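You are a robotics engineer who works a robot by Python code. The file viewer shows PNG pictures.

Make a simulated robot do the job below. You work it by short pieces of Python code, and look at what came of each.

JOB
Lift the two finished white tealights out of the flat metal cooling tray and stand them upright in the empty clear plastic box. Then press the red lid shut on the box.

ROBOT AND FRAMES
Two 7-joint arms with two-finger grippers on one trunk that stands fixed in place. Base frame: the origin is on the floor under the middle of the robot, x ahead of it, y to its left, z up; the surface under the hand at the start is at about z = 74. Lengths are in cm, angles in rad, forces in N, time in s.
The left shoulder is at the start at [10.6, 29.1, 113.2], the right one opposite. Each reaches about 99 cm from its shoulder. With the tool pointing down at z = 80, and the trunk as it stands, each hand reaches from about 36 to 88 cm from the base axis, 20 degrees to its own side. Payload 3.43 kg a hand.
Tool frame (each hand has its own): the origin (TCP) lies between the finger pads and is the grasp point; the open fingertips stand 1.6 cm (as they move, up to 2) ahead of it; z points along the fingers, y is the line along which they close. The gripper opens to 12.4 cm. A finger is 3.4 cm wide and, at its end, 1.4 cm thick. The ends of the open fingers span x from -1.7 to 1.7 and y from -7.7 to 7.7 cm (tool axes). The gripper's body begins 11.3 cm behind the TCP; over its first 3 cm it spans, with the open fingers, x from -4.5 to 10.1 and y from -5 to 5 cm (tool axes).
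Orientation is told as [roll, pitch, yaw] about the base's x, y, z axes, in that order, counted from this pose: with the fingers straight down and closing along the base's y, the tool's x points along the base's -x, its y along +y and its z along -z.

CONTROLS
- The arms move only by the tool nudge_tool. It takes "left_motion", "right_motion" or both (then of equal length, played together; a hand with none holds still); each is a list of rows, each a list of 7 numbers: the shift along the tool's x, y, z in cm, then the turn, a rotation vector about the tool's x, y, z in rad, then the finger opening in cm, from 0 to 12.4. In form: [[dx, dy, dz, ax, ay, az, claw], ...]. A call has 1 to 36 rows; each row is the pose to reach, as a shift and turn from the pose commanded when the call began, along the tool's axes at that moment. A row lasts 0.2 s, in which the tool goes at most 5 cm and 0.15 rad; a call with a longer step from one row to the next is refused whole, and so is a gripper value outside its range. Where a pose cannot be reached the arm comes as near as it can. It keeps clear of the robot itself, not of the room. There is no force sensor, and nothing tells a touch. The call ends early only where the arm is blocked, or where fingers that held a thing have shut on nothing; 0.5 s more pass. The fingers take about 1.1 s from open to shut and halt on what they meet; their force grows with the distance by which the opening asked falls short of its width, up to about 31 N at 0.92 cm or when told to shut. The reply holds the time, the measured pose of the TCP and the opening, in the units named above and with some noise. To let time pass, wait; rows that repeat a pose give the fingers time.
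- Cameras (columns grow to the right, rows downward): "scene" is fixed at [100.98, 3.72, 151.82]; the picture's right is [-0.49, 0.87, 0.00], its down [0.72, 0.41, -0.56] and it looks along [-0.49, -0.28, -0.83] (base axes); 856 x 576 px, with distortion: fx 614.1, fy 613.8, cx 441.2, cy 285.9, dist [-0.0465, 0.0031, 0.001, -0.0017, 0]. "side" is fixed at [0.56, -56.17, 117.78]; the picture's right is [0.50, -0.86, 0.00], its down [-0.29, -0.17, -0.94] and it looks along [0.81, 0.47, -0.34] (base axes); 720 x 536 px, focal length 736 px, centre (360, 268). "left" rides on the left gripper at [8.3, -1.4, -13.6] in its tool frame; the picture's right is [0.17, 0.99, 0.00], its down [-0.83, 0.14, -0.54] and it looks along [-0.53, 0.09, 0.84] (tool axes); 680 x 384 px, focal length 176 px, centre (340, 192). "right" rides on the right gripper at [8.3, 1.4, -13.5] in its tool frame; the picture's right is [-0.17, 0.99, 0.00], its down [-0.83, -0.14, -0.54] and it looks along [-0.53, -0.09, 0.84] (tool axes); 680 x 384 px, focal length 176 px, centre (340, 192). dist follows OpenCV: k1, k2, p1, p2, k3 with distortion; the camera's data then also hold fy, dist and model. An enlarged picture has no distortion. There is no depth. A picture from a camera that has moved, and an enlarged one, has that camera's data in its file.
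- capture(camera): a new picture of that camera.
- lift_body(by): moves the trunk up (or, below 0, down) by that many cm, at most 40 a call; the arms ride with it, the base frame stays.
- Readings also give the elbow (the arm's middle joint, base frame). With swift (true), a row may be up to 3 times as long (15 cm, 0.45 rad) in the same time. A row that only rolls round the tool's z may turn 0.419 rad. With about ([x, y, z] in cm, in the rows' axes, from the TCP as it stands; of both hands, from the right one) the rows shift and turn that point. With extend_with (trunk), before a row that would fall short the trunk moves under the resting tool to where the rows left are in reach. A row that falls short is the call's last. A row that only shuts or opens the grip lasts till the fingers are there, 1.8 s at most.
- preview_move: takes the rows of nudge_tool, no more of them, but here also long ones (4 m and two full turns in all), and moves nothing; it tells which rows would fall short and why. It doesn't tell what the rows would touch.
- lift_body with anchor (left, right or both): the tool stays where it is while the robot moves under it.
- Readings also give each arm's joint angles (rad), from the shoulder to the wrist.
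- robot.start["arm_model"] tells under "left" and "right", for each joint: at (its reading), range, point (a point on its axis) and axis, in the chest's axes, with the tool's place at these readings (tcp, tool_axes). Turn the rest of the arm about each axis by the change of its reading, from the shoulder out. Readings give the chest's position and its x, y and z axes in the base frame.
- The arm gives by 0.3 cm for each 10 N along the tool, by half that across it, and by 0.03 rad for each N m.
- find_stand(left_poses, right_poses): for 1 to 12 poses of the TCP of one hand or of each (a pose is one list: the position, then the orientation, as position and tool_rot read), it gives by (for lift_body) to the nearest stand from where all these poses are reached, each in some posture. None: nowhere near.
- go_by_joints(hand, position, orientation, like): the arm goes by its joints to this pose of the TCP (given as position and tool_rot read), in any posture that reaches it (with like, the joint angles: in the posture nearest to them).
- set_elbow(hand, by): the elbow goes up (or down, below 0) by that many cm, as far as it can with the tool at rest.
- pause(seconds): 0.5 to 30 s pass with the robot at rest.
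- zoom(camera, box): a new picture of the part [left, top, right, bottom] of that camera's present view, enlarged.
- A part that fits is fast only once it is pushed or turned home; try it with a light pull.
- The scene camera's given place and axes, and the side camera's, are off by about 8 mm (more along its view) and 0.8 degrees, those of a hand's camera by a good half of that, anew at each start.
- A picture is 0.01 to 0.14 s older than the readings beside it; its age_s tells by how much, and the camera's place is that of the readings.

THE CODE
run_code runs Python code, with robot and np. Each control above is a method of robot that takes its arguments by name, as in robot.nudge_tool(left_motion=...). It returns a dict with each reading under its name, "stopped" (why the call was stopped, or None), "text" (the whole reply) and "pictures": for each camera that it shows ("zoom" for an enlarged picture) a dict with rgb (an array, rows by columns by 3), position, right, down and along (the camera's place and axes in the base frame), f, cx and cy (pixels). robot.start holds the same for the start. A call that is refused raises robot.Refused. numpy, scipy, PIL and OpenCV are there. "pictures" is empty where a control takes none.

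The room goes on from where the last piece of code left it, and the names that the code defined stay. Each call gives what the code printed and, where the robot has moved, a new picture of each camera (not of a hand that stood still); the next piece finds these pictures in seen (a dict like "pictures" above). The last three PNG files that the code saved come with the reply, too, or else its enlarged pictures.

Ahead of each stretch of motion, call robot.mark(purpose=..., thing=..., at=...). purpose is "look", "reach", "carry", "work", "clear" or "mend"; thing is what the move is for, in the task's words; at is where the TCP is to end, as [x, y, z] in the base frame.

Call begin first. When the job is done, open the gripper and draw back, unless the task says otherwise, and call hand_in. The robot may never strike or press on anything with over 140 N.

Request:
begin()

```text
The code runs in /workdir/runs/start0.
time_s: 0.0
left_position: [51.37, 0.12, 99.74]
left_tool_rot: [0.0, 0.001, 0.001]
left_finger_gap: 12.42
left_joint angles: [2.911, 0.024, -1.895, 1.707, -1.164, 0.656, -3.011]
left_elbow: [40.75, 27.02, 137.39]
right_position: [48.88, -42.61, 102.95]
right_tool_rot: [-0.001, 0.001, 0.0]
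right_finger_gap: 12.41
right_joint angles: [0.297, 2.354, 0.517, 2.026, -1.237, 0.661, 2.484]
right_elbow: [22.59, -55.43, 138.9]
trunk travel left (down, up): [-28.1, 30.9]
chest position: [9.02, 0.11, 114.47]
chest axes: [[0.804, 0.0002, -0.5946], [-0.0002, 1.0, 0.0], [0.5946, 0.0001, 0.804]]
at 0 s; pictures: scene, right, left, side
```

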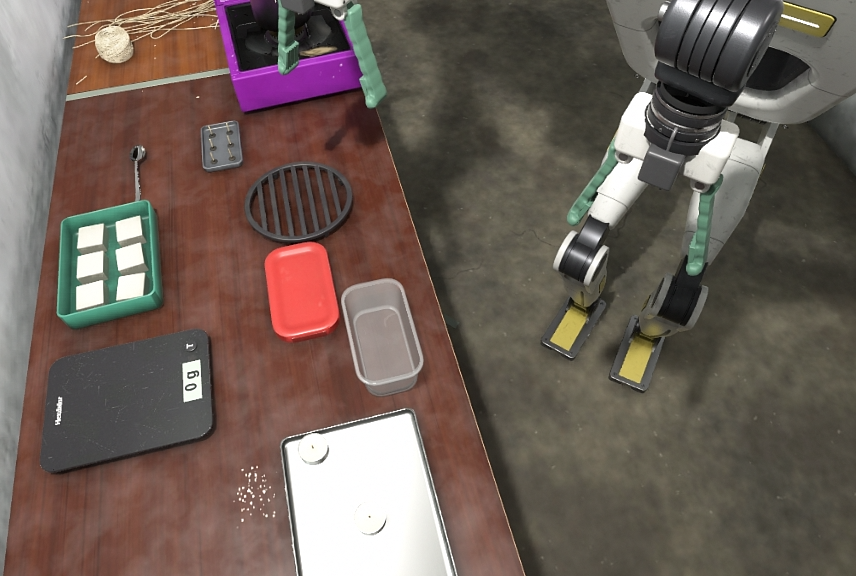

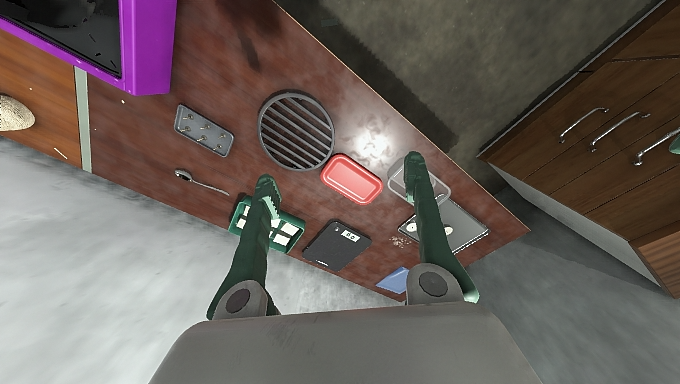

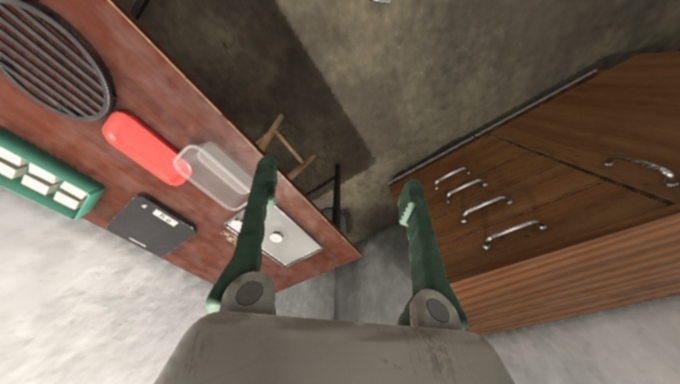

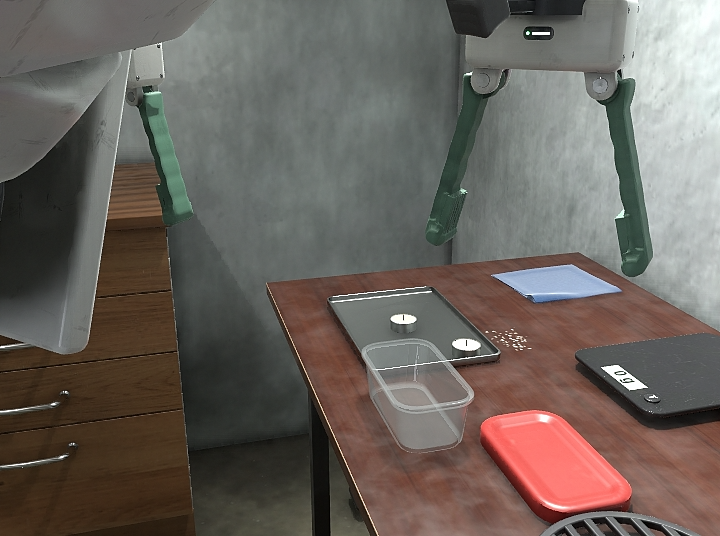

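```python
import numpy as np, cv2
from PIL import Image
print(robot.start.keys())
for k,v in robot.start['pictures'].items():
    print(k,{a:(b if a!='rgb' else b.shape) for a,b in v.items()})
print(robot.start['arm_model'])
z1=robot.zoom(camera='scene',box=[250,225,450,405])
z2=robot.zoom(camera='side',box=[340,290,660,536])
z3=robot.zoom(camera='scene',box=[265,395,465,576])
for z in (z1,z2,z3):
    print({a:(b if a!='rgb' else b.shape) for a,b in z['pictures']['zoom'].items()})
```

```text
dict_keys(['stopped', 'text', 'time_s', 'left_position', 'left_tool_rot', 'left_finger_gap', 'left_joint angles', 'left_elbow', 'right_position', 'right_tool_rot', 'right_finger_gap', 'right_joint angles', 'right_elbow', 'trunk travel left (down, up)', 'chest position', 'chest axes', 'pictures', 'arm_model'])
scene {'position': array([100.98,   3.72, 151.82]), 'right': array([-0.4905,  0.8714,  0.    ]), 'down': array([ 0.7202,  0.4054, -0.563 ]), 'along': array([-0.4906, -0.2762, -0.8264]), 'f': 614.1, 'cx': 441.2, 'cy': 285.9, 'fy': 613.8, 'dist': array([-0.0465,  0.0031,  0.001 , -0.0017,  0.    ]), 'model': 'radial', 'age_s': 0.031, 'rgb': (576, 856, 3)}
right {'position': array([ 40.49, -41.19, 116.39]), 'right': array([ 1.652e-01,  9.863e-01, -3.000e-04]), 'down': array([ 0.8314, -0.1391,  0.5379]), 'along': array([ 0.5305, -0.0891, -0.843 ]), 'f': 176.1, 'cx': 340.0, 'cy': 192.0, 'age_s': 0.041, 'rgb': (384, 680, 3)}
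left {'position': array([ 42.95,  -1.28, 113.36]), 'right': array([-1.665e-01,  9.861e-01,  2.000e-04]), 'down': array([0.8301, 0.1401, 0.5397]), 'along': array([ 0.5322,  0.09  , -0.8418]), 'f': 176.1, 'cx': 340.0, 'cy': 192.0, 'age_s': 0.034, 'rgb': (384, 680, 3)}
side {'position': array([  0.56, -56.17, 117.78]), 'right': array([ 0.5041, -0.8636,  0.    ]), 'down': array([-0.2902, -0.1694, -0.9418]), 'along': array([ 0.8134,  0.4748, -0.3361]), 'f': 736.3, 'cx': 360.0, 'cy': 268.0, 'age_s': 0.025, 'rgb': (536, 720, 3)}
{'left': {'at': [2.91103, 0.02461, -1.89525, 1.70641, -1.16448, 0.65589, -3.00999], 'range': [[-1.15192, 2.96706], [-0.40143, 2.56563], [-2.56563, 2.56563], [0.03491, 2.51327], [-1.46608, 1.46608], [-2.00713, 2.00713], [-3.00197, 3.00197]], 'point': [[2.0, 21.61, 0.0], [2.0, 29.1, 0.0], [4.64, 29.38, 11.24], [11.81, 27.0, 37.29], [20.42, 0.76, 35.38], [28.1, 0.12, 33.15], [31.37, 0.13, 28.73]], 'axis': [[0.0, -1.0, 0.0], [-0.9735, 0.0, 0.2286], [-0.2285, -0.0246, -0.9732], [0.921, 0.3186, -0.2243], [-0.2691, 0.1038, -0.9575], [0.1051, 0.9914, 0.0779], [-0.5946, -0.0002, 0.804]], 'slides': [False, False, False, False, False, False, False], 'tcp': [42.67, 0.13, 13.45], 'tool_axes': [[-0.804, -0.0004, -0.5946], [-0.0004, 1.0, -0.0001], [0.5946, 0.0002, -0.804]]}, 'right': {'at': [0.29601, 2.3548, 0.51644, 2.02685, -1.23726, 0.66165, 2.48413], 'range': [[-1.15192, 2.96706], [-0.40143, 2.56563], [-2.56563, 2.56563], [0.03491, 2.51327], [-1.46608, 1.46608], [-2.00713, 2.00713], [-3.00197, 3.00197]], 'point': [[2.0, -21.6, 0.0], [2.0, -29.1, 0.0], [-0.38, -37.27, 7.8], [-3.58, -55.22, 27.88], [17.36, -39.59, 37.0], [24.27, -42.61, 34.23], [27.54, -42.61, 29.81]], 'axis': [[0.0, -1.0, 0.0], [-0.9565, 0.0, -0.2916], [-0.2059, -0.7081, 0.6755], [-0.6519, 0.614, 0.4449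], [0.1365, -0.4822, 0.8654], [0.4913, 0.7915, 0.3635], [0.5948, -0.0001, -0.8039]], 'slides': [False, False, False, False, False, False, False], 'tcp': [38.84, -42.61, 14.53], 'tool_axes': [[-0.8039, 0.0002, -0.5948], [0.0002, 1.0, 0.0001], [0.5948, -0.0001, -0.8039]]}}
{'position': array([100.98,   3.72, 151.82]), 'right': array([-0.4905,  0.8714,  0.    ]), 'down': array([ 0.7202,  0.4054, -0.563 ]), 'along': array([-0.4906, -0.2762, -0.8264]), 'f': 1952.4, 'cx': 719.0, 'cy': 194.6, 'age_s': 0.031, 'rgb': (575, 856, 3)}
{'position': array([  0.56, -56.17, 117.78]), 'right': array([ 0.5041, -0.8636,  0.    ]), 'down': array([-0.2902, -0.1694, -0.9418]), 'along': array([ 0.8134,  0.4748, -0.3361]), 'f': 1604.3, 'cx': 55.0, 'cy': -47.9, 'age_s': 0.025, 'rgb': (536, 720, 3)}
{'position': array([100.98,   3.72, 151.82]), 'right': array([-0.4905,  0.8714,  0.    ]), 'down': array([ 0.7202,  0.4054, -0.563 ]), 'along': array([-0.4906, -0.2762, -0.8264]), 'f': 1914.3, 'cx': 667.7, 'cy': -340.6, 'age_s': 0.031, 'rgb': (575, 856, 3)}
at 0 s; pictures: 002_zoom.png, 003_zoom.png, 004_zoom.png
```

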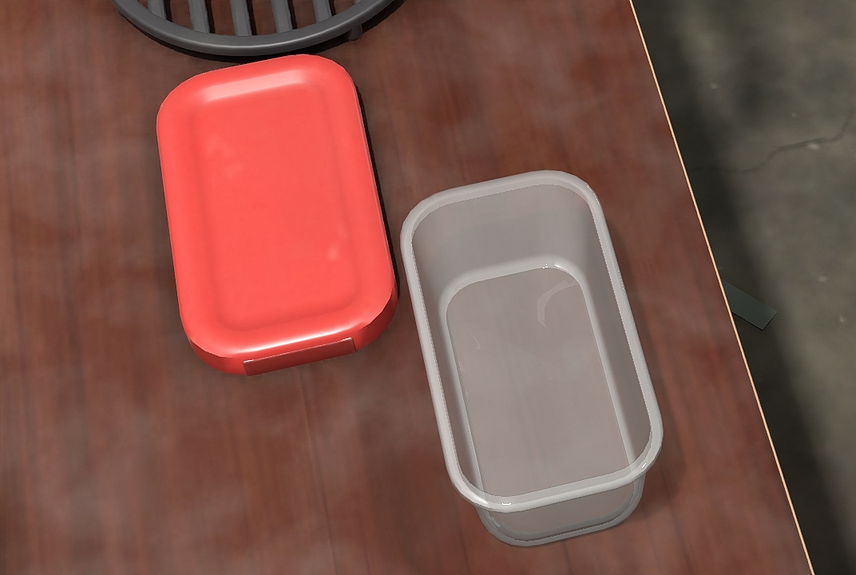

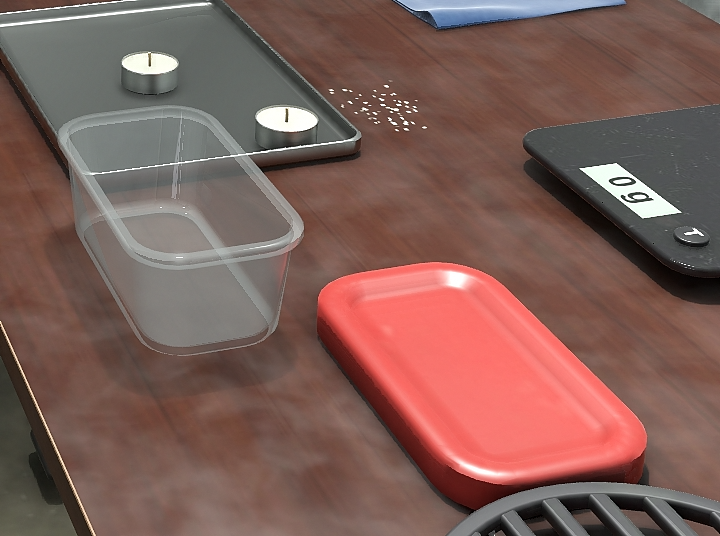

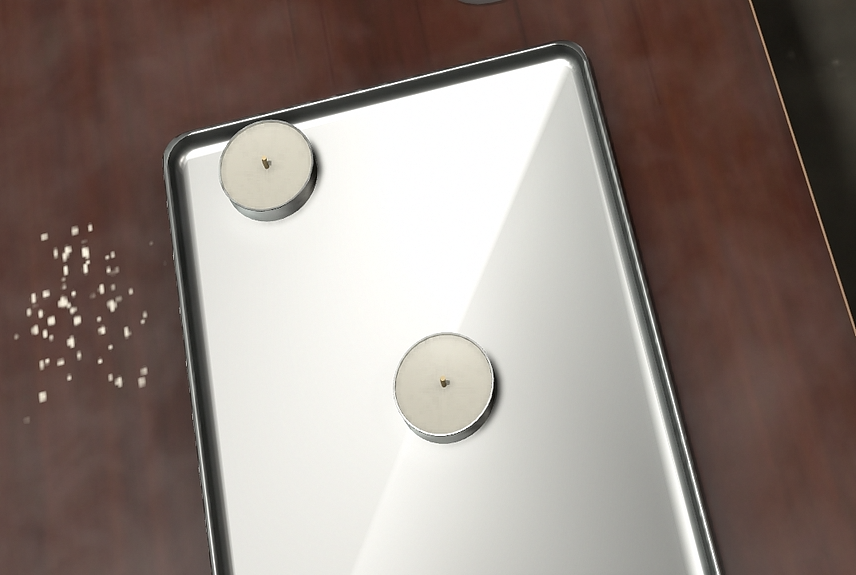

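```python
Z1,Z2,Z3=[z['pictures']['zoom'] for z in (z1,z2,z3)]
S=robot.start['pictures']
def ray(p,u,v):
    if 'dist' in p and p.get('dist') is not None:
        K=np.array([[p['f'],0,p['cx']],[0,p.get('fy',p['f']),p['cy']],[0,0,1]])
        x,y=cv2.undistortPoints(np.array([[[u,v]]],float),K,np.array(p['dist']))[0,0]
    else:
        x=(u-p['cx'])/p['f'];y=(v-p['cy'])/p['f']
    d=np.array(p['along'])+x*np.array(p['right'])+y*np.array(p['down'])
    return np.array(p['position'],float),d/np.linalg.norm(d)
def onz(p,u,v,z):
    o,d=ray(p,u,v);return o+d*(z-o[2])/d[2]
def tri(*obs):
    A=np.zeros((3,3));b=np.zeros(3);rs=[]
    for p,u,v in obs:
        o,d=ray(p,u,v);M=np.eye(3)-np.outer(d,d);A+=M;b+=M@o;rs.append((o,M))
    X=np.linalg.solve(A,b)
    return X,[round(float(np.linalg.norm(M@(X-o))),2) for o,M in rs]
def proj(p,X):
    X=np.atleast_2d(X)-np.array(p['position'])
    z=X@p['along'];x=X@p['right']/z;y=X@p['down']/z
    if p.get('dist') is not None:
        k1,k2,p1,p2,k3=p['dist'];r2=x*x+y*y;s=1+k1*r2+k2*r2**2+k3*r2**3
        x,y=x*s+2*p1*x*y+p2*(r2+2*x*x),y*s+p1*(r2+2*y*y)+2*p2*x*y
    return np.stack([p['cx']+p['f']*x,p['cy']+p.get('fy',p['f'])*y],-1)
np.set_printoptions(precision=2,suppress=True)
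print('T1',tri((Z3,267,166),(Z2,287,120)))
print('T2',tri((Z3,445,385),(Z2,149.5,65)))
print('tray corner',tri((Z3,172,140),(Z2,358,137)))
for n,(u,v) in dict(a=(170,90),b=(340,58),c=(398,310),d=(205,365)).items(): print('lid',n,onz(Z1,u,v,75.5))
for n,(u,v) in dict(a=(403,212),b=(585,170),c=(665,450),d=(470,512)).items(): print('box',n,onz(Z1,u,v,80.5))
print('edge',onz(Z1,631,0,74),onz(Z1,813,573,74),onz(Z2,0,322,74),onz(Z2,95,534,74))
a=robot.zoom(camera='right',box=[305,130,505,270]);ZR=a['pictures']['zoom']
b=robot.zoom(camera='left',box=[90,100,340,280]);ZL=b['pictures']['zoom']
```

```text
T1 (array([ 85.28, -23.65,  74.91]), [0.35, 0.35])
T2 (array([ 88.86, -12.46,  74.75]), [0.46, 0.46])
tray corner (array([ 86.23, -27.93,  74.43]), [0.36, 0.36])
lid a [ 63.48 -48.32  75.5 ]
lid b [ 57.75 -42.22  75.5 ]
lid c [ 68.36 -31.39  75.5 ]
lid d [ 74.95 -37.27  75.5 ]
box a [ 66.26 -31.76  80.5 ]
box b [ 60.41 -25.97  80.5 ]
box c [ 70.65 -15.87  80.5 ]
box d [ 76.82 -21.25  80.5 ]
edge [ 46.4  -32.23  74.  ] [69.82 -9.23 74.  ] [ 58.26 -19.35  74.  ] [ 47.12 -30.86  74.  ]
at 0 s; pictures: 005_zoom.png, 006_zoom.png
```

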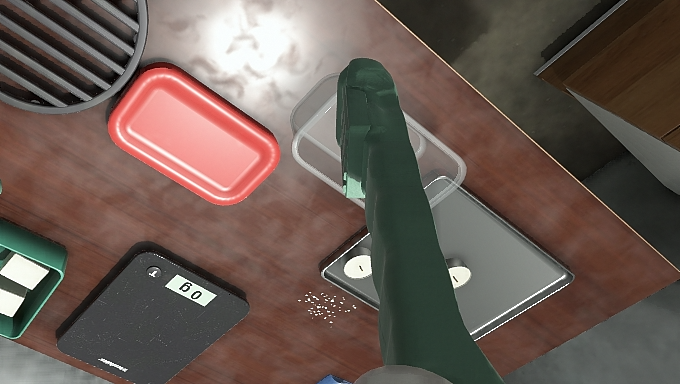

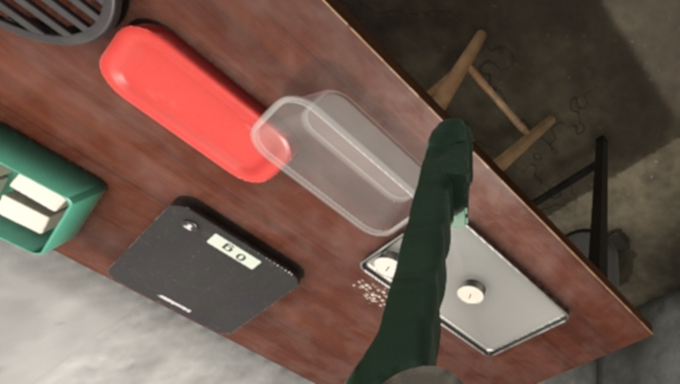

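```python
G1=robot.zoom(camera='side',box=[400,20,700,290])['pictures']['zoom']
B1=robot.zoom(camera='side',box=[345,325,495,460])['pictures']['zoom']
B2=robot.zoom(camera='scene',box=[320,270,450,400])['pictures']['zoom']
```

```text
at 0 s; pictures: 007_zoom.png, 008_zoom.png, 009_zoom.png
```

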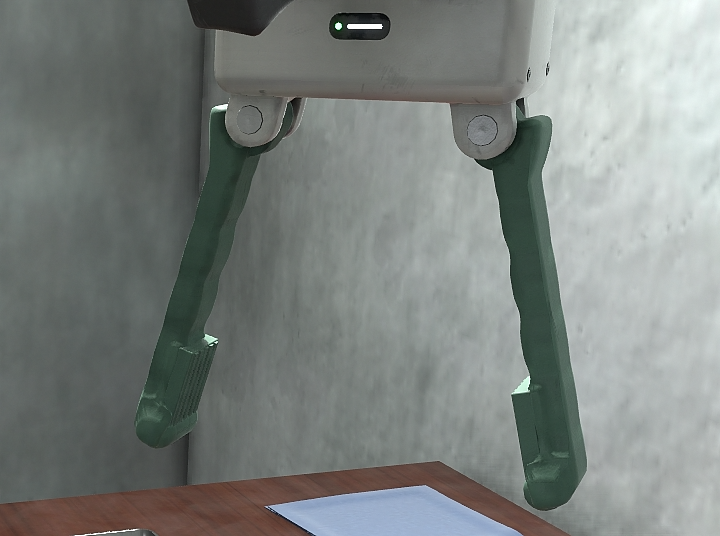

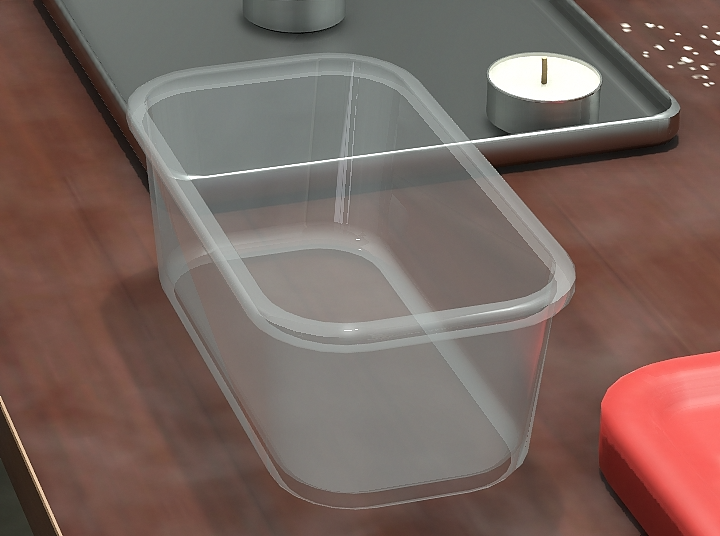

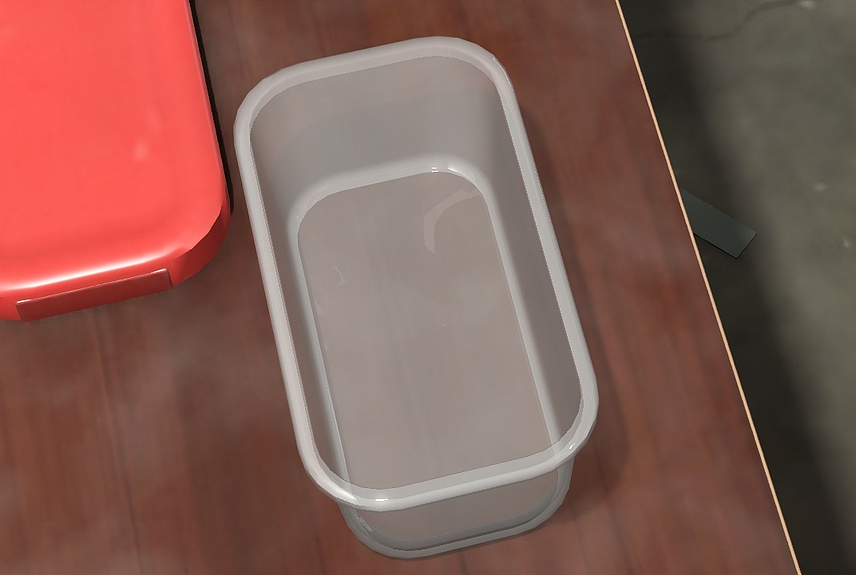

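```python
C1=robot.zoom(camera='scene',box=[130,325,260,415])['pictures']['zoom']
C2=robot.zoom(camera='side',box=[570,335,700,430])['pictures']['zoom']
C3=robot.zoom(camera='right',box=[325,195,445,263])['pictures']['zoom']
```

```text
at 0 s; pictures: 010_zoom.png, 011_zoom.png, 012_zoom.png
```

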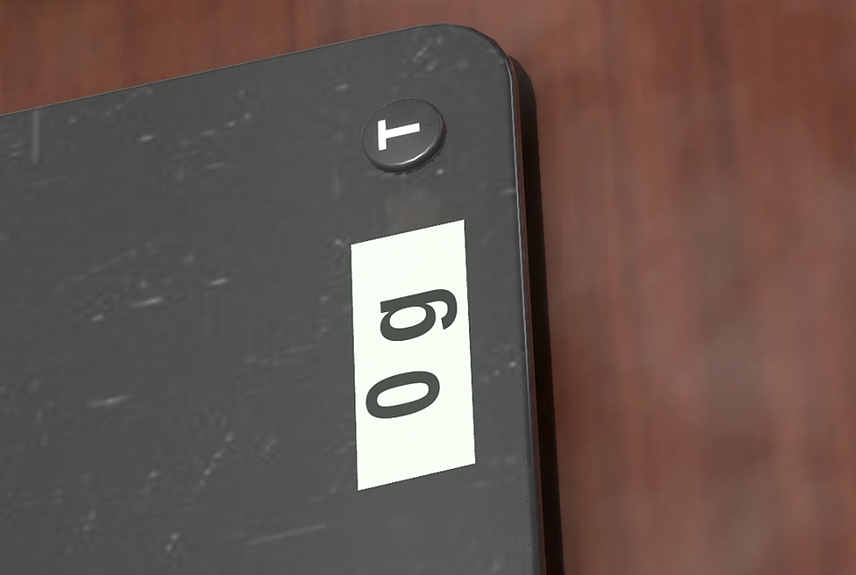

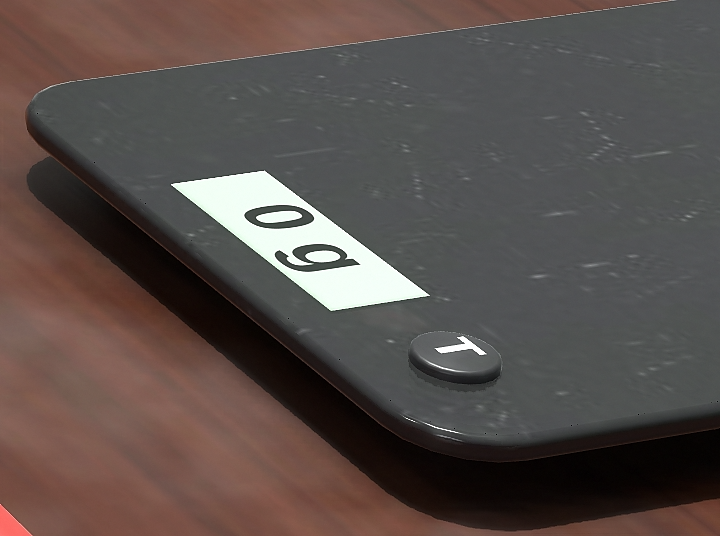

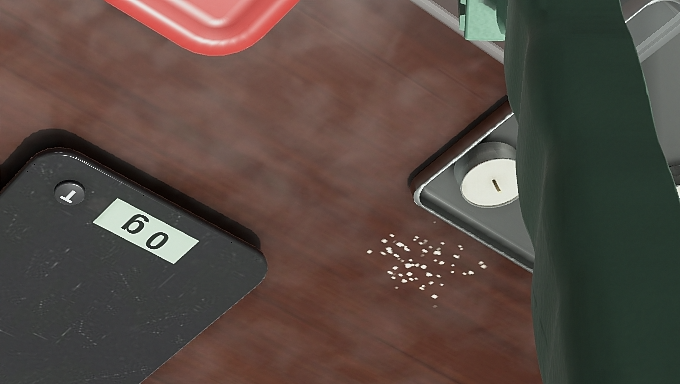

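```python
C4=robot.zoom(camera='left',box=[140,185,300,275])['pictures']['zoom']
C5=robot.zoom(camera='right',box=[400,185,540,264])['pictures']['zoom']
C6=robot.zoom(camera='side',box=[255,250,455,400])['pictures']['zoom']
```

```text
at 0 s; pictures: 013_zoom.png, 014_zoom.png, 015_zoom.png
```

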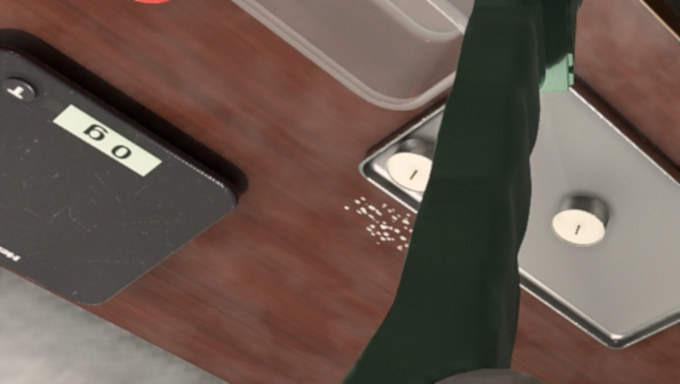

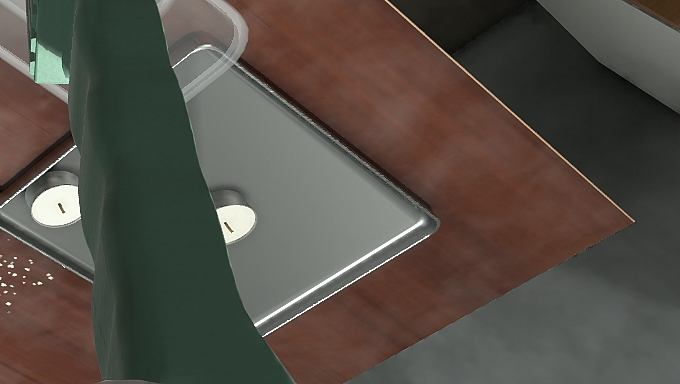

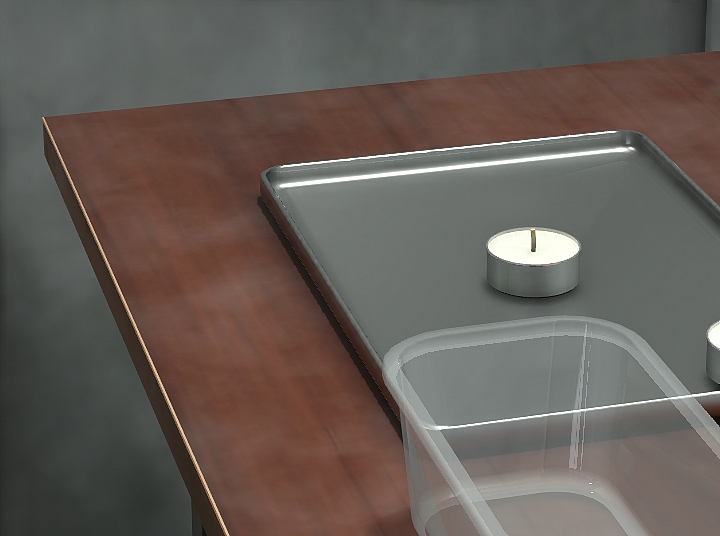

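```python
F1=robot.zoom(camera='right',box=[190,140,510,320])['pictures']['zoom']
F2=robot.zoom(camera='scene',box=[540,110,790,280])['pictures']['zoom']
F3=robot.zoom(camera='scene',box=[250,0,420,115])['pictures']['zoom']
```

```text
at 0 s; pictures: 016_zoom.png, 017_zoom.png, 018_zoom.png
```

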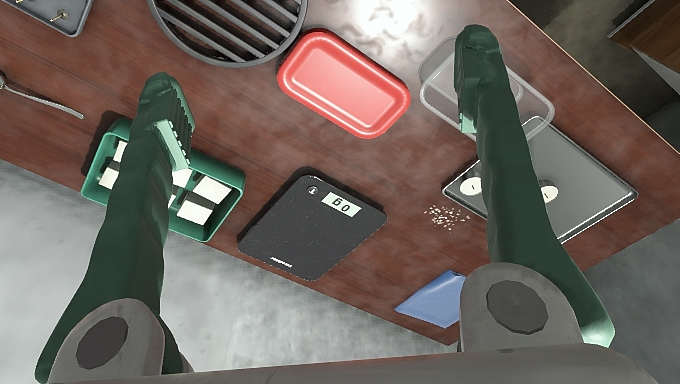

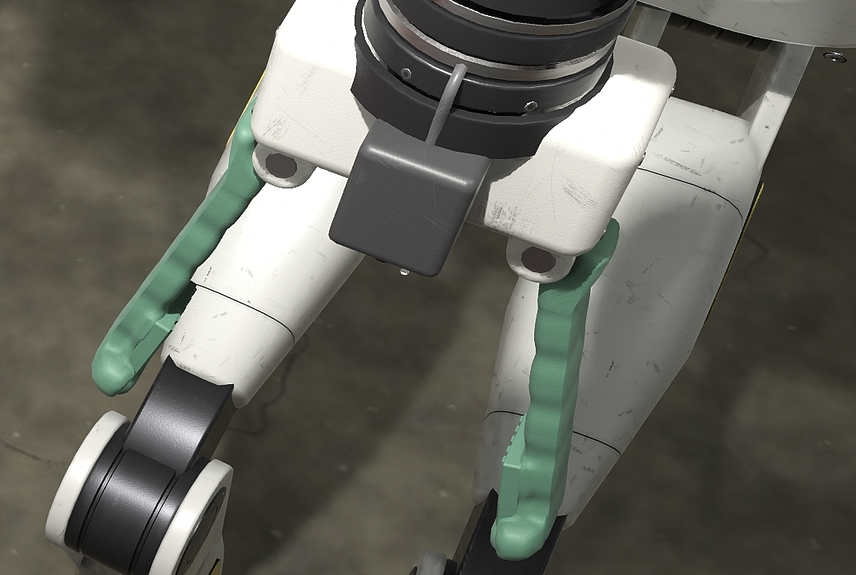

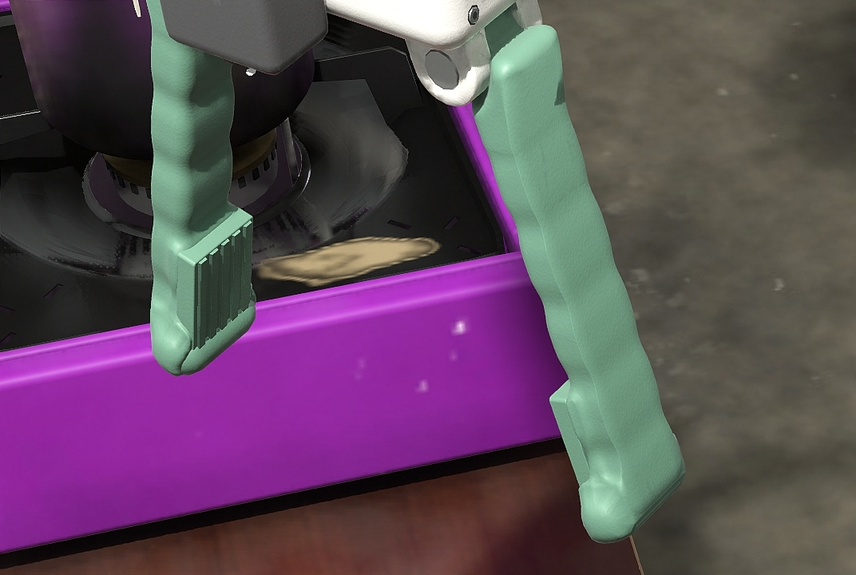

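```python
from scipy.optimize import least_squares
from scipy.spatial.transform import Rotation as Rot
for p in (Z1,Z3,B2,C1,F2,F3,S['scene']): p['cam']='scene'
for p in (Z2,G1,B1,C2,C6,S['side']): p['cam']='side'
for p in (ZR,C3,C5,F1,S['right']): p['cam']='right'
for p in (ZL,C4,S['left']): p['cam']='left'
R0=np.diag([-1.,1,-1])
def Rtool(rpy): return Rot.from_euler('xyz',rpy).as_matrix()@R0
CAMS=['scene','side','right','left']
CORR={c:np.zeros(6) for c in CAMS}
def cor(p,C=None):
    c=(C or CORR)[p['cam']]
    R=np.stack([p['right'],p['down'],p['along']],1)
    U,_,Vt=np.linalg.svd(R);R=U@Vt
    R2=R@Rot.from_rotvec(c[3:]).as_matrix()
    q=dict(p);q['position']=np.array(p['position'])+R@c[:3];q['right'],q['down'],q['along']=R2.T
    return q
PTS={
'A':[(C1,475,463),(C2,171,184),(C3,199.5,241),(C4,162,162)],
'B':[(C1,358.5,490),(C2,265,171),(C3,173,264),(C4,143,176.5)],
'C':[(C1,351,244),(C2,430,295),(C3,93,222),(C4,53,121)],
'D':[(C1,464,220),(C2,331,310.5),(C3,117,198),(C4,71,105)],
'T1b':[(Z3,267,166),(B1,544.5,83),(C3,494,181),(C4,415,171)],
'T1t':[(Z3,265,160),(B1,544.5,58),(C3,498,190),(C4,411,178)],
'T2b':[(Z3,445,385),(C6,533.5,250),(C5,225.5,223),(C4,578,225)],
'T2t':[(Z3,443,380),(C6,533,229),(C5,231,231),(C4,576.5,233)],
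'TC':[(C6,44,118),(C5,634,221.5),(ZL,652,331)],
}
EDGE=[(Z1,631,0),(Z1,813,573),(B2,617,0),(B2,799,573),(Z2,0,322),(Z2,95,534),(C6,227,534),(C5,387,0),(ZL,325,0),(S['right'],275,0)]
st=robot.start
PR=(np.array(st['right_position']),Rtool(st['right_tool_rot']));PL=(np.array(st['left_position']),Rtool(st['left_tool_rot']))
PIV=[(G1,PR,1,1,250,119.5),(G1,PR,1,-1,482,130),(F1,PR,1,-1,102,343),(F1,PR,1,1,517,307),(F3,PR,-1,1,441,69),(F2,PL,-1,-1,281,165),(F2,PL,-1,1,538,260),(S['left'],PL,1,-1,249,292),(S['left'],PL,1,1,437,309)]
def bundle(verbose=True):
    global CORR,XP,PIVP
    names=list(PTS)
    x0=np.concatenate([np.zeros(24)]+[tri(*PTS[n])[0] for n in names]+[[1.7,3.8,-10],[np.pi/4]])
    def res(x):
        C={c:x[6*i:6*i+6] for i,c in enumerate(CAMS)};r=[]
        cache={}
        def cc(p):
            if id(p) not in cache: cache[id(p)]=cor(p,C)
            return cache[id(p)]
        for c in CAMS:
            k=1 if c in('scene','side') else .55
            r+=list(C[c][:3]/(np.array([.5,.5,.8])*k))+list(C[c][3:]/(0.009*k))
        for i,n in enumerate(names):
            X=x[24+3*i:27+3*i]
            for p,u,v in PTS[n]:
                s=1.0 if p['cam'] in('scene','side') else np.hypot(1.0,p['f']*0.0012)
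                r+=list((proj(cc(p),X)[0]-[u,v])/s)
        pv=x[-4:-1]
        for p,(t,R),sx,sy,u,v in PIV:
            X=t+R@(pv*[sx,sy,1])
            s=np.hypot(1.5,0.04*p['f']/np.linalg.norm(X-p['position']))
            r+=list((proj(cc(p),X)[0]-[u,v])/s)
        TC=x[24+3*names.index('TC'):][:3];n=np.array([-np.sin(x[-1]),np.cos(x[-1]),0])
        for p,u,v in EDGE: r.append((onz(cc(p),u,v,TC[2])-TC)@n/(0.08 if p['f']>300 else .2))
        g=lambda n:x[24+3*names.index(n):][:3]
        r+=[(g('A')[2]-g(k)[2])/0.02 for k in 'BCD']+[(g('T1b')[2]-g('T2b')[2])/0.03]
        return np.array(r)
    s=least_squares(res,x0,loss='soft_l1',f_scale=2)
    cov=np.linalg.inv(s.jac.T@s.jac);sd=np.sqrt(np.diag(cov))
    CORR={c:s.x[6*i:6*i+6] for i,c in enumerate(CAMS)}
    XP={n:s.x[24+3*i:27+3*i] for i,n in enumerate(names)};PIVP=s.x[-4:-1]
    if verbose:
        for c in CAMS: print(c,CORR[c][:3],np.degrees(CORR[c][3:]))
        for i,n in enumerate(names): print(n,XP[n],sd[24+3*i:27+3*i])
        print('piv',PIVP,'edge',np.degrees(s.x[-1]),'cost',s.cost,len(s.fun));print(np.round(s.fun,1))
bundle()
```

```text
scene [-0.23 -0.56  1.38] [ 0.77 -0.15 -0.48]
side [-0.32  0.29 -0.89] [-0.11  0.77  0.43]
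right [ 0.13  0.29 -0.05] [-0.03 -0.23 -0.17]
left [-0.1  -0.25 -0.11] [-0.25  0.02 -0.26]
A [ 85.77 -42.09  75.12] [0.15 0.13 0.31]
B [ 87.46 -43.8   75.11] [0.16 0.14 0.31]
C [ 83.2  -48.04  75.13] [0.15 0.14 0.31]
D [ 81.51 -46.32  75.12] [0.15 0.13 0.31]
T1b [ 83.79 -25.06  74.91] [0.16 0.1  0.3 ]
T1t [ 83.81 -25.    75.76] [0.15 0.1  0.3 ]
T2b [ 87.38 -13.97  74.91] [0.17 0.09 0.3 ]
T2t [ 87.4  -13.93  75.76] [0.17 0.09 0.31]
TC [93.6  14.98 73.15] [0.34 0.21 0.33]
piv [  1.44   3.8  -10.05] edge 44.845153187756836 cost 17.362287251049395 126
[-0.5 -1.1  1.7  1.5 -0.3 -0.9 -0.6  0.6 -1.1 -0.2  1.5  0.8  0.5  1.1
 -0.1 -0.1 -0.8 -0.6 -0.4 -0.9 -0.2 -0.9  0.1 -0.9  0.1  0.1 -0.1 -0.5
 -0.7 -0.1 -0.4 -0.5 -0.1 -0.1 -0.  -0.4  0.  -0.4  0.  -0.4  0.2  0.4
  0.1  0.4 -0.5 -0.1 -0.3  0.4 -0.2  0.  -0.2  0.1  0.  -0.3 -0.1  0.1
  0.2  0.1  0.4 -0.5 -0.5 -0.5  0.7 -0.9 -0.3 -0.3 -0.1  0.7  1.   0.7
 -0.   0.6 -0.3 -0.2  0.1 -0.3  0.1 -0.   1.1 -0.4  0.1 -0.1  0.3  0.8
  1.2  1.1 -0.1  0.5 -0.  -0.2 -0.4 -0.7  0.2  1.2  0.2 -0.2  0.   0.
  0.1 -0.1  0.1  0.2  0.1 -0.3 -0.1  0.4 -0.1 -0.2 -0.3 -0.3  0.1 -0.4
 -0.   0.1 -0.2 -0.2 -0.2 -1.  -0.   0.2  0.7  1.3  0.3 -0.5 -0.1  0.1]
at 0 s; pictures: none, as the robot has not moved
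```

```python
def sdrr(P,cx,cy,th,a,b,r):
    d=np.atleast_2d(P)[:,:2]-[cx,cy];c,s=np.cos(th),np.sin(th)
    q=np.abs(np.stack([d@[c,s],d@[-s,c]],1))-[a-r,b-r]
    return np.linalg.norm(np.maximum(q,0),axis=1)+np.minimum(q.max(1),0)-r
def rr(cx,cy,th,a,b,r,z,n=12):
    P=[]
    for k,(sx,sy) in enumerate([(1,1),(-1,1),(-1,-1),(1,-1)]):
        for t in np.linspace(0,np.pi/2,n)+k*np.pi/2: P.append([sx*(a-r)+r*np.cos(t),sy*(b-r)+r*np.sin(t)])
    P=np.array(P);c,s=np.cos(th),np.sin(th)
    return np.c_[cx+P@[c,-s],cy+P@[s,c],np.full(len(P),z)]
def draw(p,curves,name,scale=1.5):
    im=cv2.resize(p['rgb'],None,fx=scale,fy=scale,interpolation=cv2.INTER_CUBIC).copy()
    cols=[(0,255,0),(0,255,255),(255,255,0),(255,0,255),(0,100,255)]
    for i,c in enumerate(curves):
        uv=(proj(cor(p),c)+.5)*scale-.5
        cv2.polylines(im,[np.round(uv*16).astype(np.int32)],True,cols[i%5],1,cv2.LINE_AA,4)
    Image.fromarray(im).save(name)
RIM=[(B2,u,v) for u,v in [(234,140),(240,107),(262,80),(300,63),(360,50),(435,36),(480,45),(510,80),(552,230),(597,385),(596,420),(578,454),(545,473),(470,493),(385,511),(335,501),(305,470),(268,300)]]+\
    [(B1,u,v) for u,v in [(127,110),(140,87),(180,70),(250,60.5),(335,53),(380,58),(412,75),(490,162),(563,246),(575,275)]]
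def fitrim(RIM,x0):
    def res(x): return np.concatenate([sdrr(onz(cor(p),u,v,x[6]),*x[:6]) for p,u,v in RIM])
    s=least_squares(res,x0);print(s.x,np.degrees(s.x[2]),np.round(s.fun,2));return s.x
BOX=fitrim(RIM,[67,-25,0.78,7.5,4.3,2,79.5])
for p,n in((B1,'b1.png'),(B2,'b2.png'),(ZL,'b3.png')):
    draw(p,[rr(*BOX),rr(*BOX[:3],BOX[3]-.55,BOX[4]-.55,BOX[5]-.55,BOX[6]),rr(*BOX[:3],BOX[3]-1,BOX[4]-1,BOX[5]-1,73.3)],n)
```

```text
[ 66.55 -25.53   0.78   8.21   4.51   2.59  79.2 ] 44.90416350952969 [-0.   -0.01  0.01 -0.    0.   -0.01  0.05 -0.01 -0.03 -0.   -0.01  0.05
 -0.03  0.   -0.02  0.03  0.02 -0.02  0.04 -0.06 -0.    0.04 -0.04  0.04
 -0.06  0.03  0.06 -0.06]
at 0 s; pictures: b1.png, b2.png, b3.png
```

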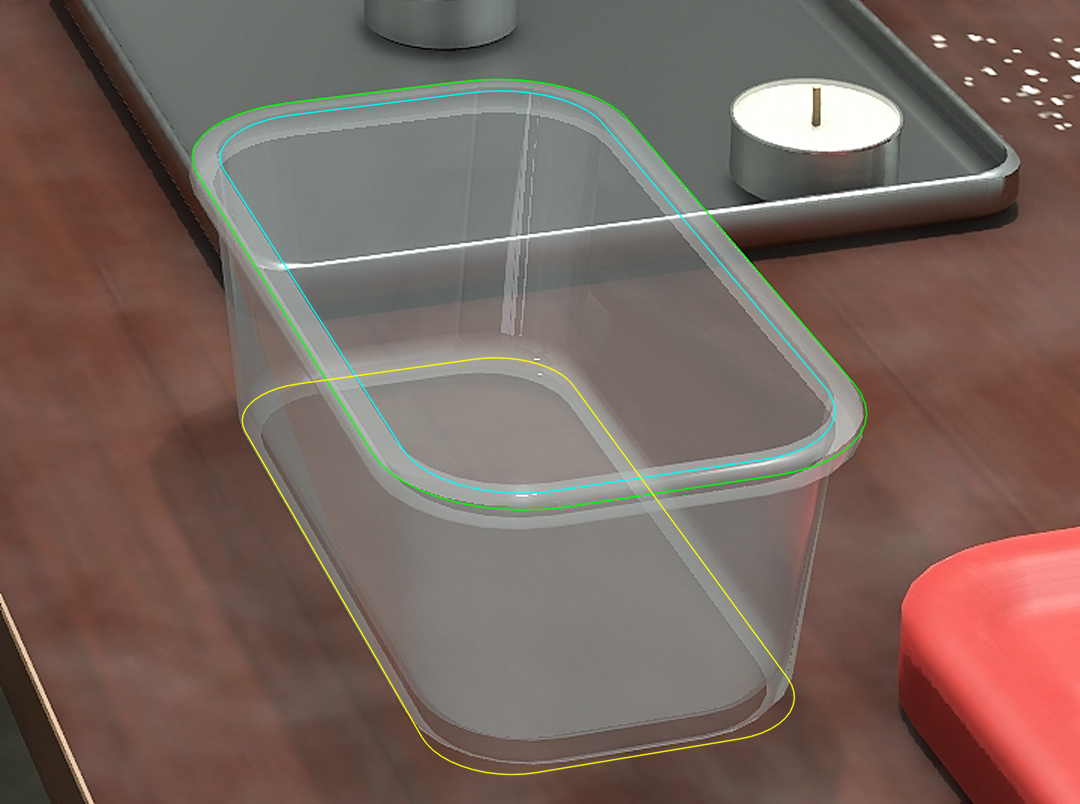

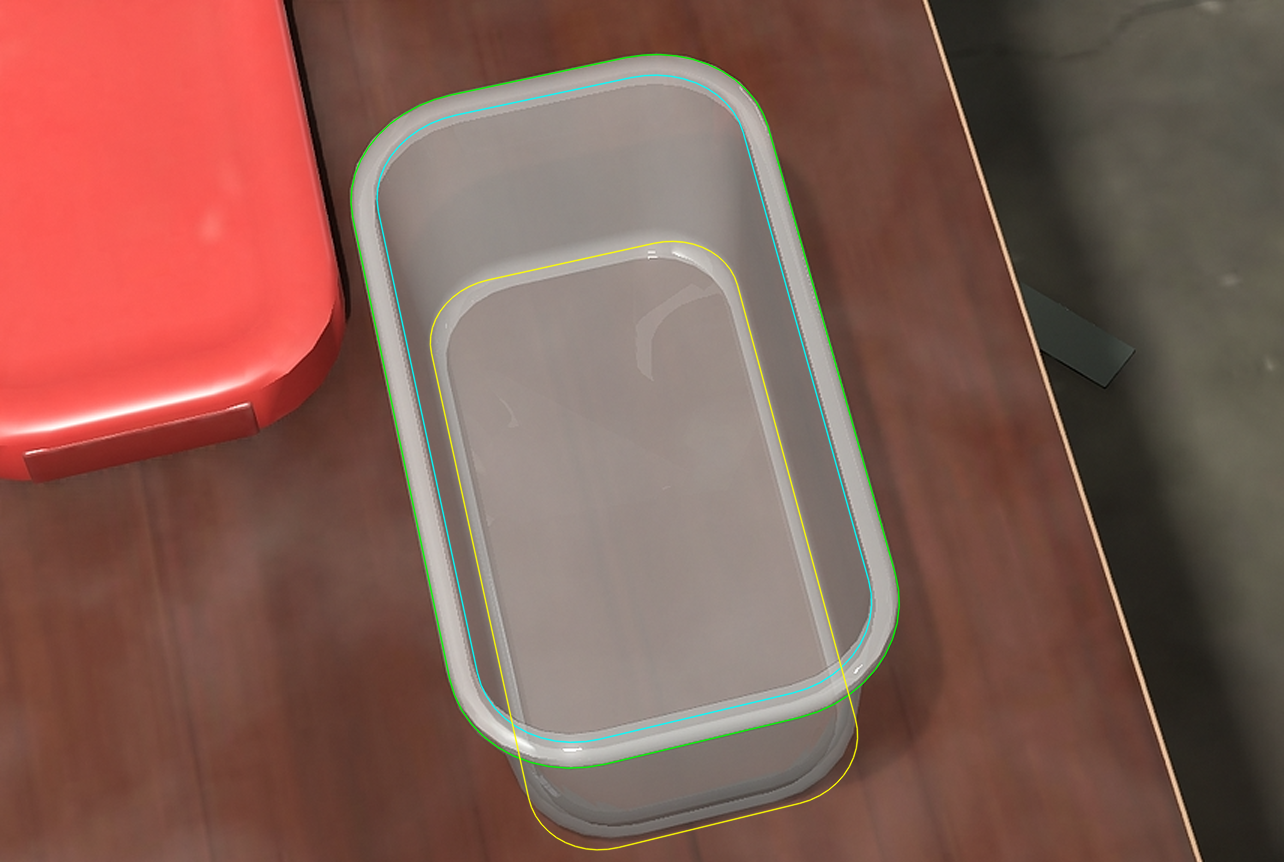

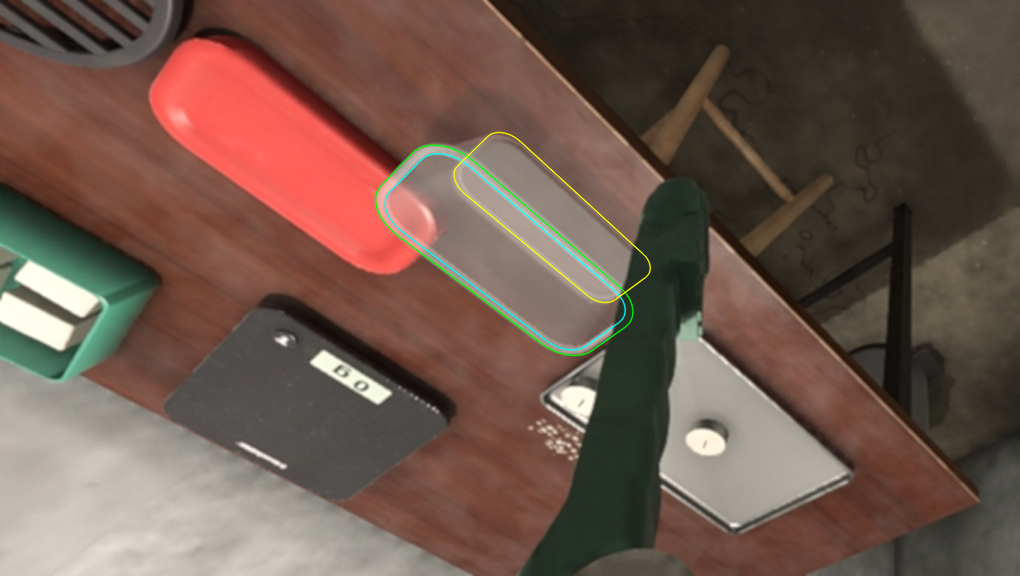

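```python
def onplane(p,u,v,p0,n):
    o,d=ray(cor(p),u,v);return o+d*((p0-o)@n)/(d@n)
t,R=PR
def fl(u,v,x):
    X=onplane(G1,u,v,t+R@[x,0,0],R[:,0]);return R.T@(X-t)
print('y+ finger, outer edge (near face)')
for u,v in [(213,107),(209,135),(207,178),(186,240),(166,305),(150,370),(139,410),(136,430),(145,443),(158,448)]: print(fl(u,v,1.3))
print('y- finger, inner edge (near face)')
for u,v in [(493,170),(499,210),(510,260),(520,320),(529,377),(512,394),(519,440),(526,472),(524,495),(535,508),(545,511)]: print(fl(u,v,1.3))
print('y- finger, outer edge (near face)')
for u,v in [(527,175),(540,260),(555,350),(570,440),(575,480)]: print(fl(u,v,1.3))
print('tealight')
for pts in ([(220,168),(313,166),(267,120),(267,212)],[(393,385),(495,384),(444,333),(444,436)]):
    P=[onz(cor(Z3),u,v,75.0) for u,v in pts];print(np.mean(P,0),np.linalg.norm(P[0]-P[1]),np.linalg.norm(P[2]-P[3]))
d=XP['T2b']-cor(C6)['position'];d[2]=0;d/=np.linalg.norm(d)
print('T2 front top/bottom',onplane(C6,533,264.5,XP['T2b']-1.92*d,d),onplane(C6,533,297,XP['T2b']-1.92*d,d))
print('tray')
for u,v in [(190,133),(555,43),(590,65),(718,570),(165,165),(210,570),(200,155),(550,62)]: print(onz(cor(Z3),u,v,74.4))
print(tri((cor(Z3),172,142),(cor(B1),676,108),(cor(C3),415,197)))
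L1=robot.zoom(camera='scene',box=[240,230,360,350])['pictures']['zoom'];L1['cam']='scene'
L2=robot.zoom(camera='side',box=[470,400,640,530])['pictures']['zoom'];L2['cam']='side'
L3=robot.zoom(camera='right',box=[295,145,410,212])['pictures']['zoom'];L3['cam']='right'
```

```text
y+ finger, outer edge (near face)
[  1.3    5.21 -10.38]
[ 1.3   5.31 -9.45]
[ 1.3   5.31 -7.99]
[ 1.3  6.  -5.8]
[ 1.3   6.68 -3.4 ]
[ 1.3   7.22 -0.91]
[1.3  7.62 0.68]
[1.3  7.72 1.47]
[1.3  7.33 1.92]
[1.3  6.8  2.04]
y- finger, inner edge (near face)
[ 1.3  -4.23 -8.84]
[ 1.3  -4.54 -7.62]
[ 1.3  -5.05 -6.08]
[ 1.3  -5.56 -4.2 ]
[ 1.3  -6.05 -2.38]
[ 1.3  -5.59 -1.75]
[ 1.3  -5.98 -0.24]
[ 1.3  -6.32  0.81]
[ 1.3  -6.34  1.61]
[ 1.3  -6.74  2.  ]
[ 1.3  -7.06  2.05]
y- finger, outer edge (near face)
[ 1.3  -5.27 -8.75]
[ 1.3  -5.95 -6.16]
[ 1.3  -6.73 -3.35]
[ 1.3  -7.54 -0.48]
[ 1.3  -7.85  0.83]
tealight
[ 83.82 -25.04  75.  ] 3.7888987771276317 3.901933243852866
[ 87.38 -13.99  75.  ] 3.903178941357577 3.8160671769440055
T2 front top/bottom [ 85.64 -14.79  75.11] [ 85.65 -14.82  73.7 ]
tray
[ 84.14 -28.89  74.4 ]
[ 73.15 -17.84  74.4 ]
[ 73.26 -16.02  74.4 ]
[87.76 -1.76 74.4 ]
[ 85.75 -28.93  74.4 ]
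[ 97.03 -17.89  74.4 ]
[ 84.69 -27.94  74.4 ]
[ 74.   -17.57  74.4 ]
(array([ 84.85, -29.29,  74.5 ]), [0.03, 0.02, 0.02])
at 0 s; pictures: 019_zoom.png, 020_zoom.png, 021_zoom.png
```

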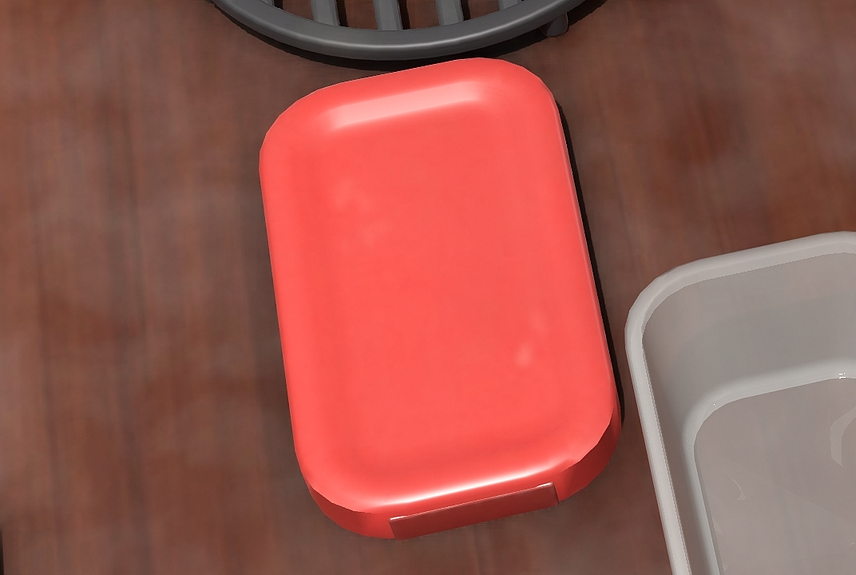

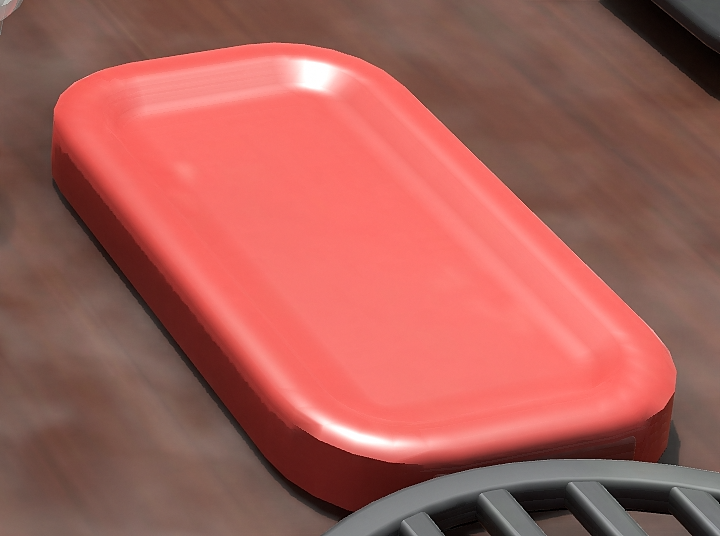

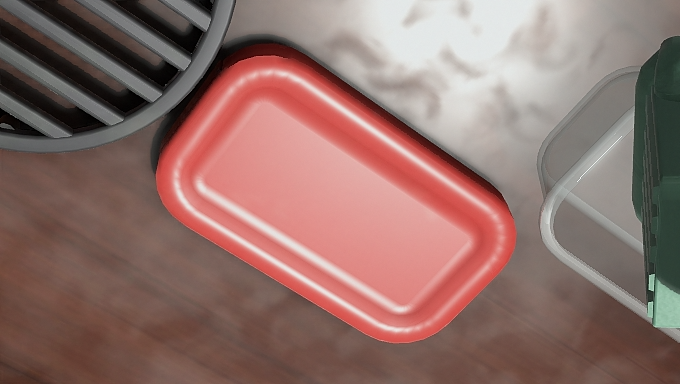

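```python
LR=[(L1,u,v) for u,v in [(260,165),(268,132),(295,103),(335,83),(400,71),(475,58),(520,66),(550,92),(585,260),(613,405),(600,440),(565,469),(470,494),(375,513),(330,504),(303,476),(280,320)]]+\
   [(L2,u,v) for u,v in [(54,115),(62,93),(100,70),(190,54),(275,43),(340,52),(390,75),(520,205),(660,340),(676,375),(660,410),(425,464),(350,455),(300,428)]]+\
   [(L3,u,v) for u,v in [(156,180),(163,205),(182,226),(280,286),(375,339),(410,343),(440,328),(505,262),(516,235)]]
LID=fitrim(LR,[65,-41,0.78,8.6,4.9,3,75])
for p,n in((L1,'b1.png'),(L2,'b2.png'),(L3,'b3.png')):
    draw(p,[rr(*LID),rr(*LID[:6],73.2)],n)
for yaw in (-2.356,-1.57,-0.785,0,0.785,1.57,2.356,3.14):
    poses=[[83.8,-25,75.7,0,0,yaw],[87.4,-14,75.7,0,0,yaw],[87.4,-14,85,0,0,yaw],[66.5,-25.5,75.7,0,0,yaw],[64.5,-41,75.5,0,0,yaw]]
    print(yaw,'R',robot.find_stand(right_poses=poses)['text'])
    print(yaw,'L',robot.find_stand(left_poses=poses[:4])['text'])
```

```text
[ 64.37 -41.89   0.78   8.46   4.87   2.85  74.77] 44.84051822272404 [-0.04 -0.05 -0.05  0.06  0.02 -0.01 -0.02 -0.02 -0.08 -0.02  0.02 -0.02
 -0.04 -0.01  0.06  0.01 -0.05  0.04  0.03  0.05  0.09  0.04 -0.03 -0.05
 -0.13 -0.03 -0.03 -0.03 -0.01  0.09  0.02 -0.01  0.04  0.14  0.18  0.
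  0.03 -0.09 -0.1  -0.  ]
-2.356 R by: None
-2.356 L by: None
-1.57 R by: None
-1.57 L by: None
-0.785 R by: None
-0.785 L by: None
0 R by: None
0 L by: None
0.785 R by: None
0.785 L by: None
1.57 R by: None
1.57 L by: None
2.356 R by: None
2.356 L by: None
3.14 R by: None
3.14 L by: None
at 0 s; pictures: scene, side, b1.png, b2.png, b3.png
```

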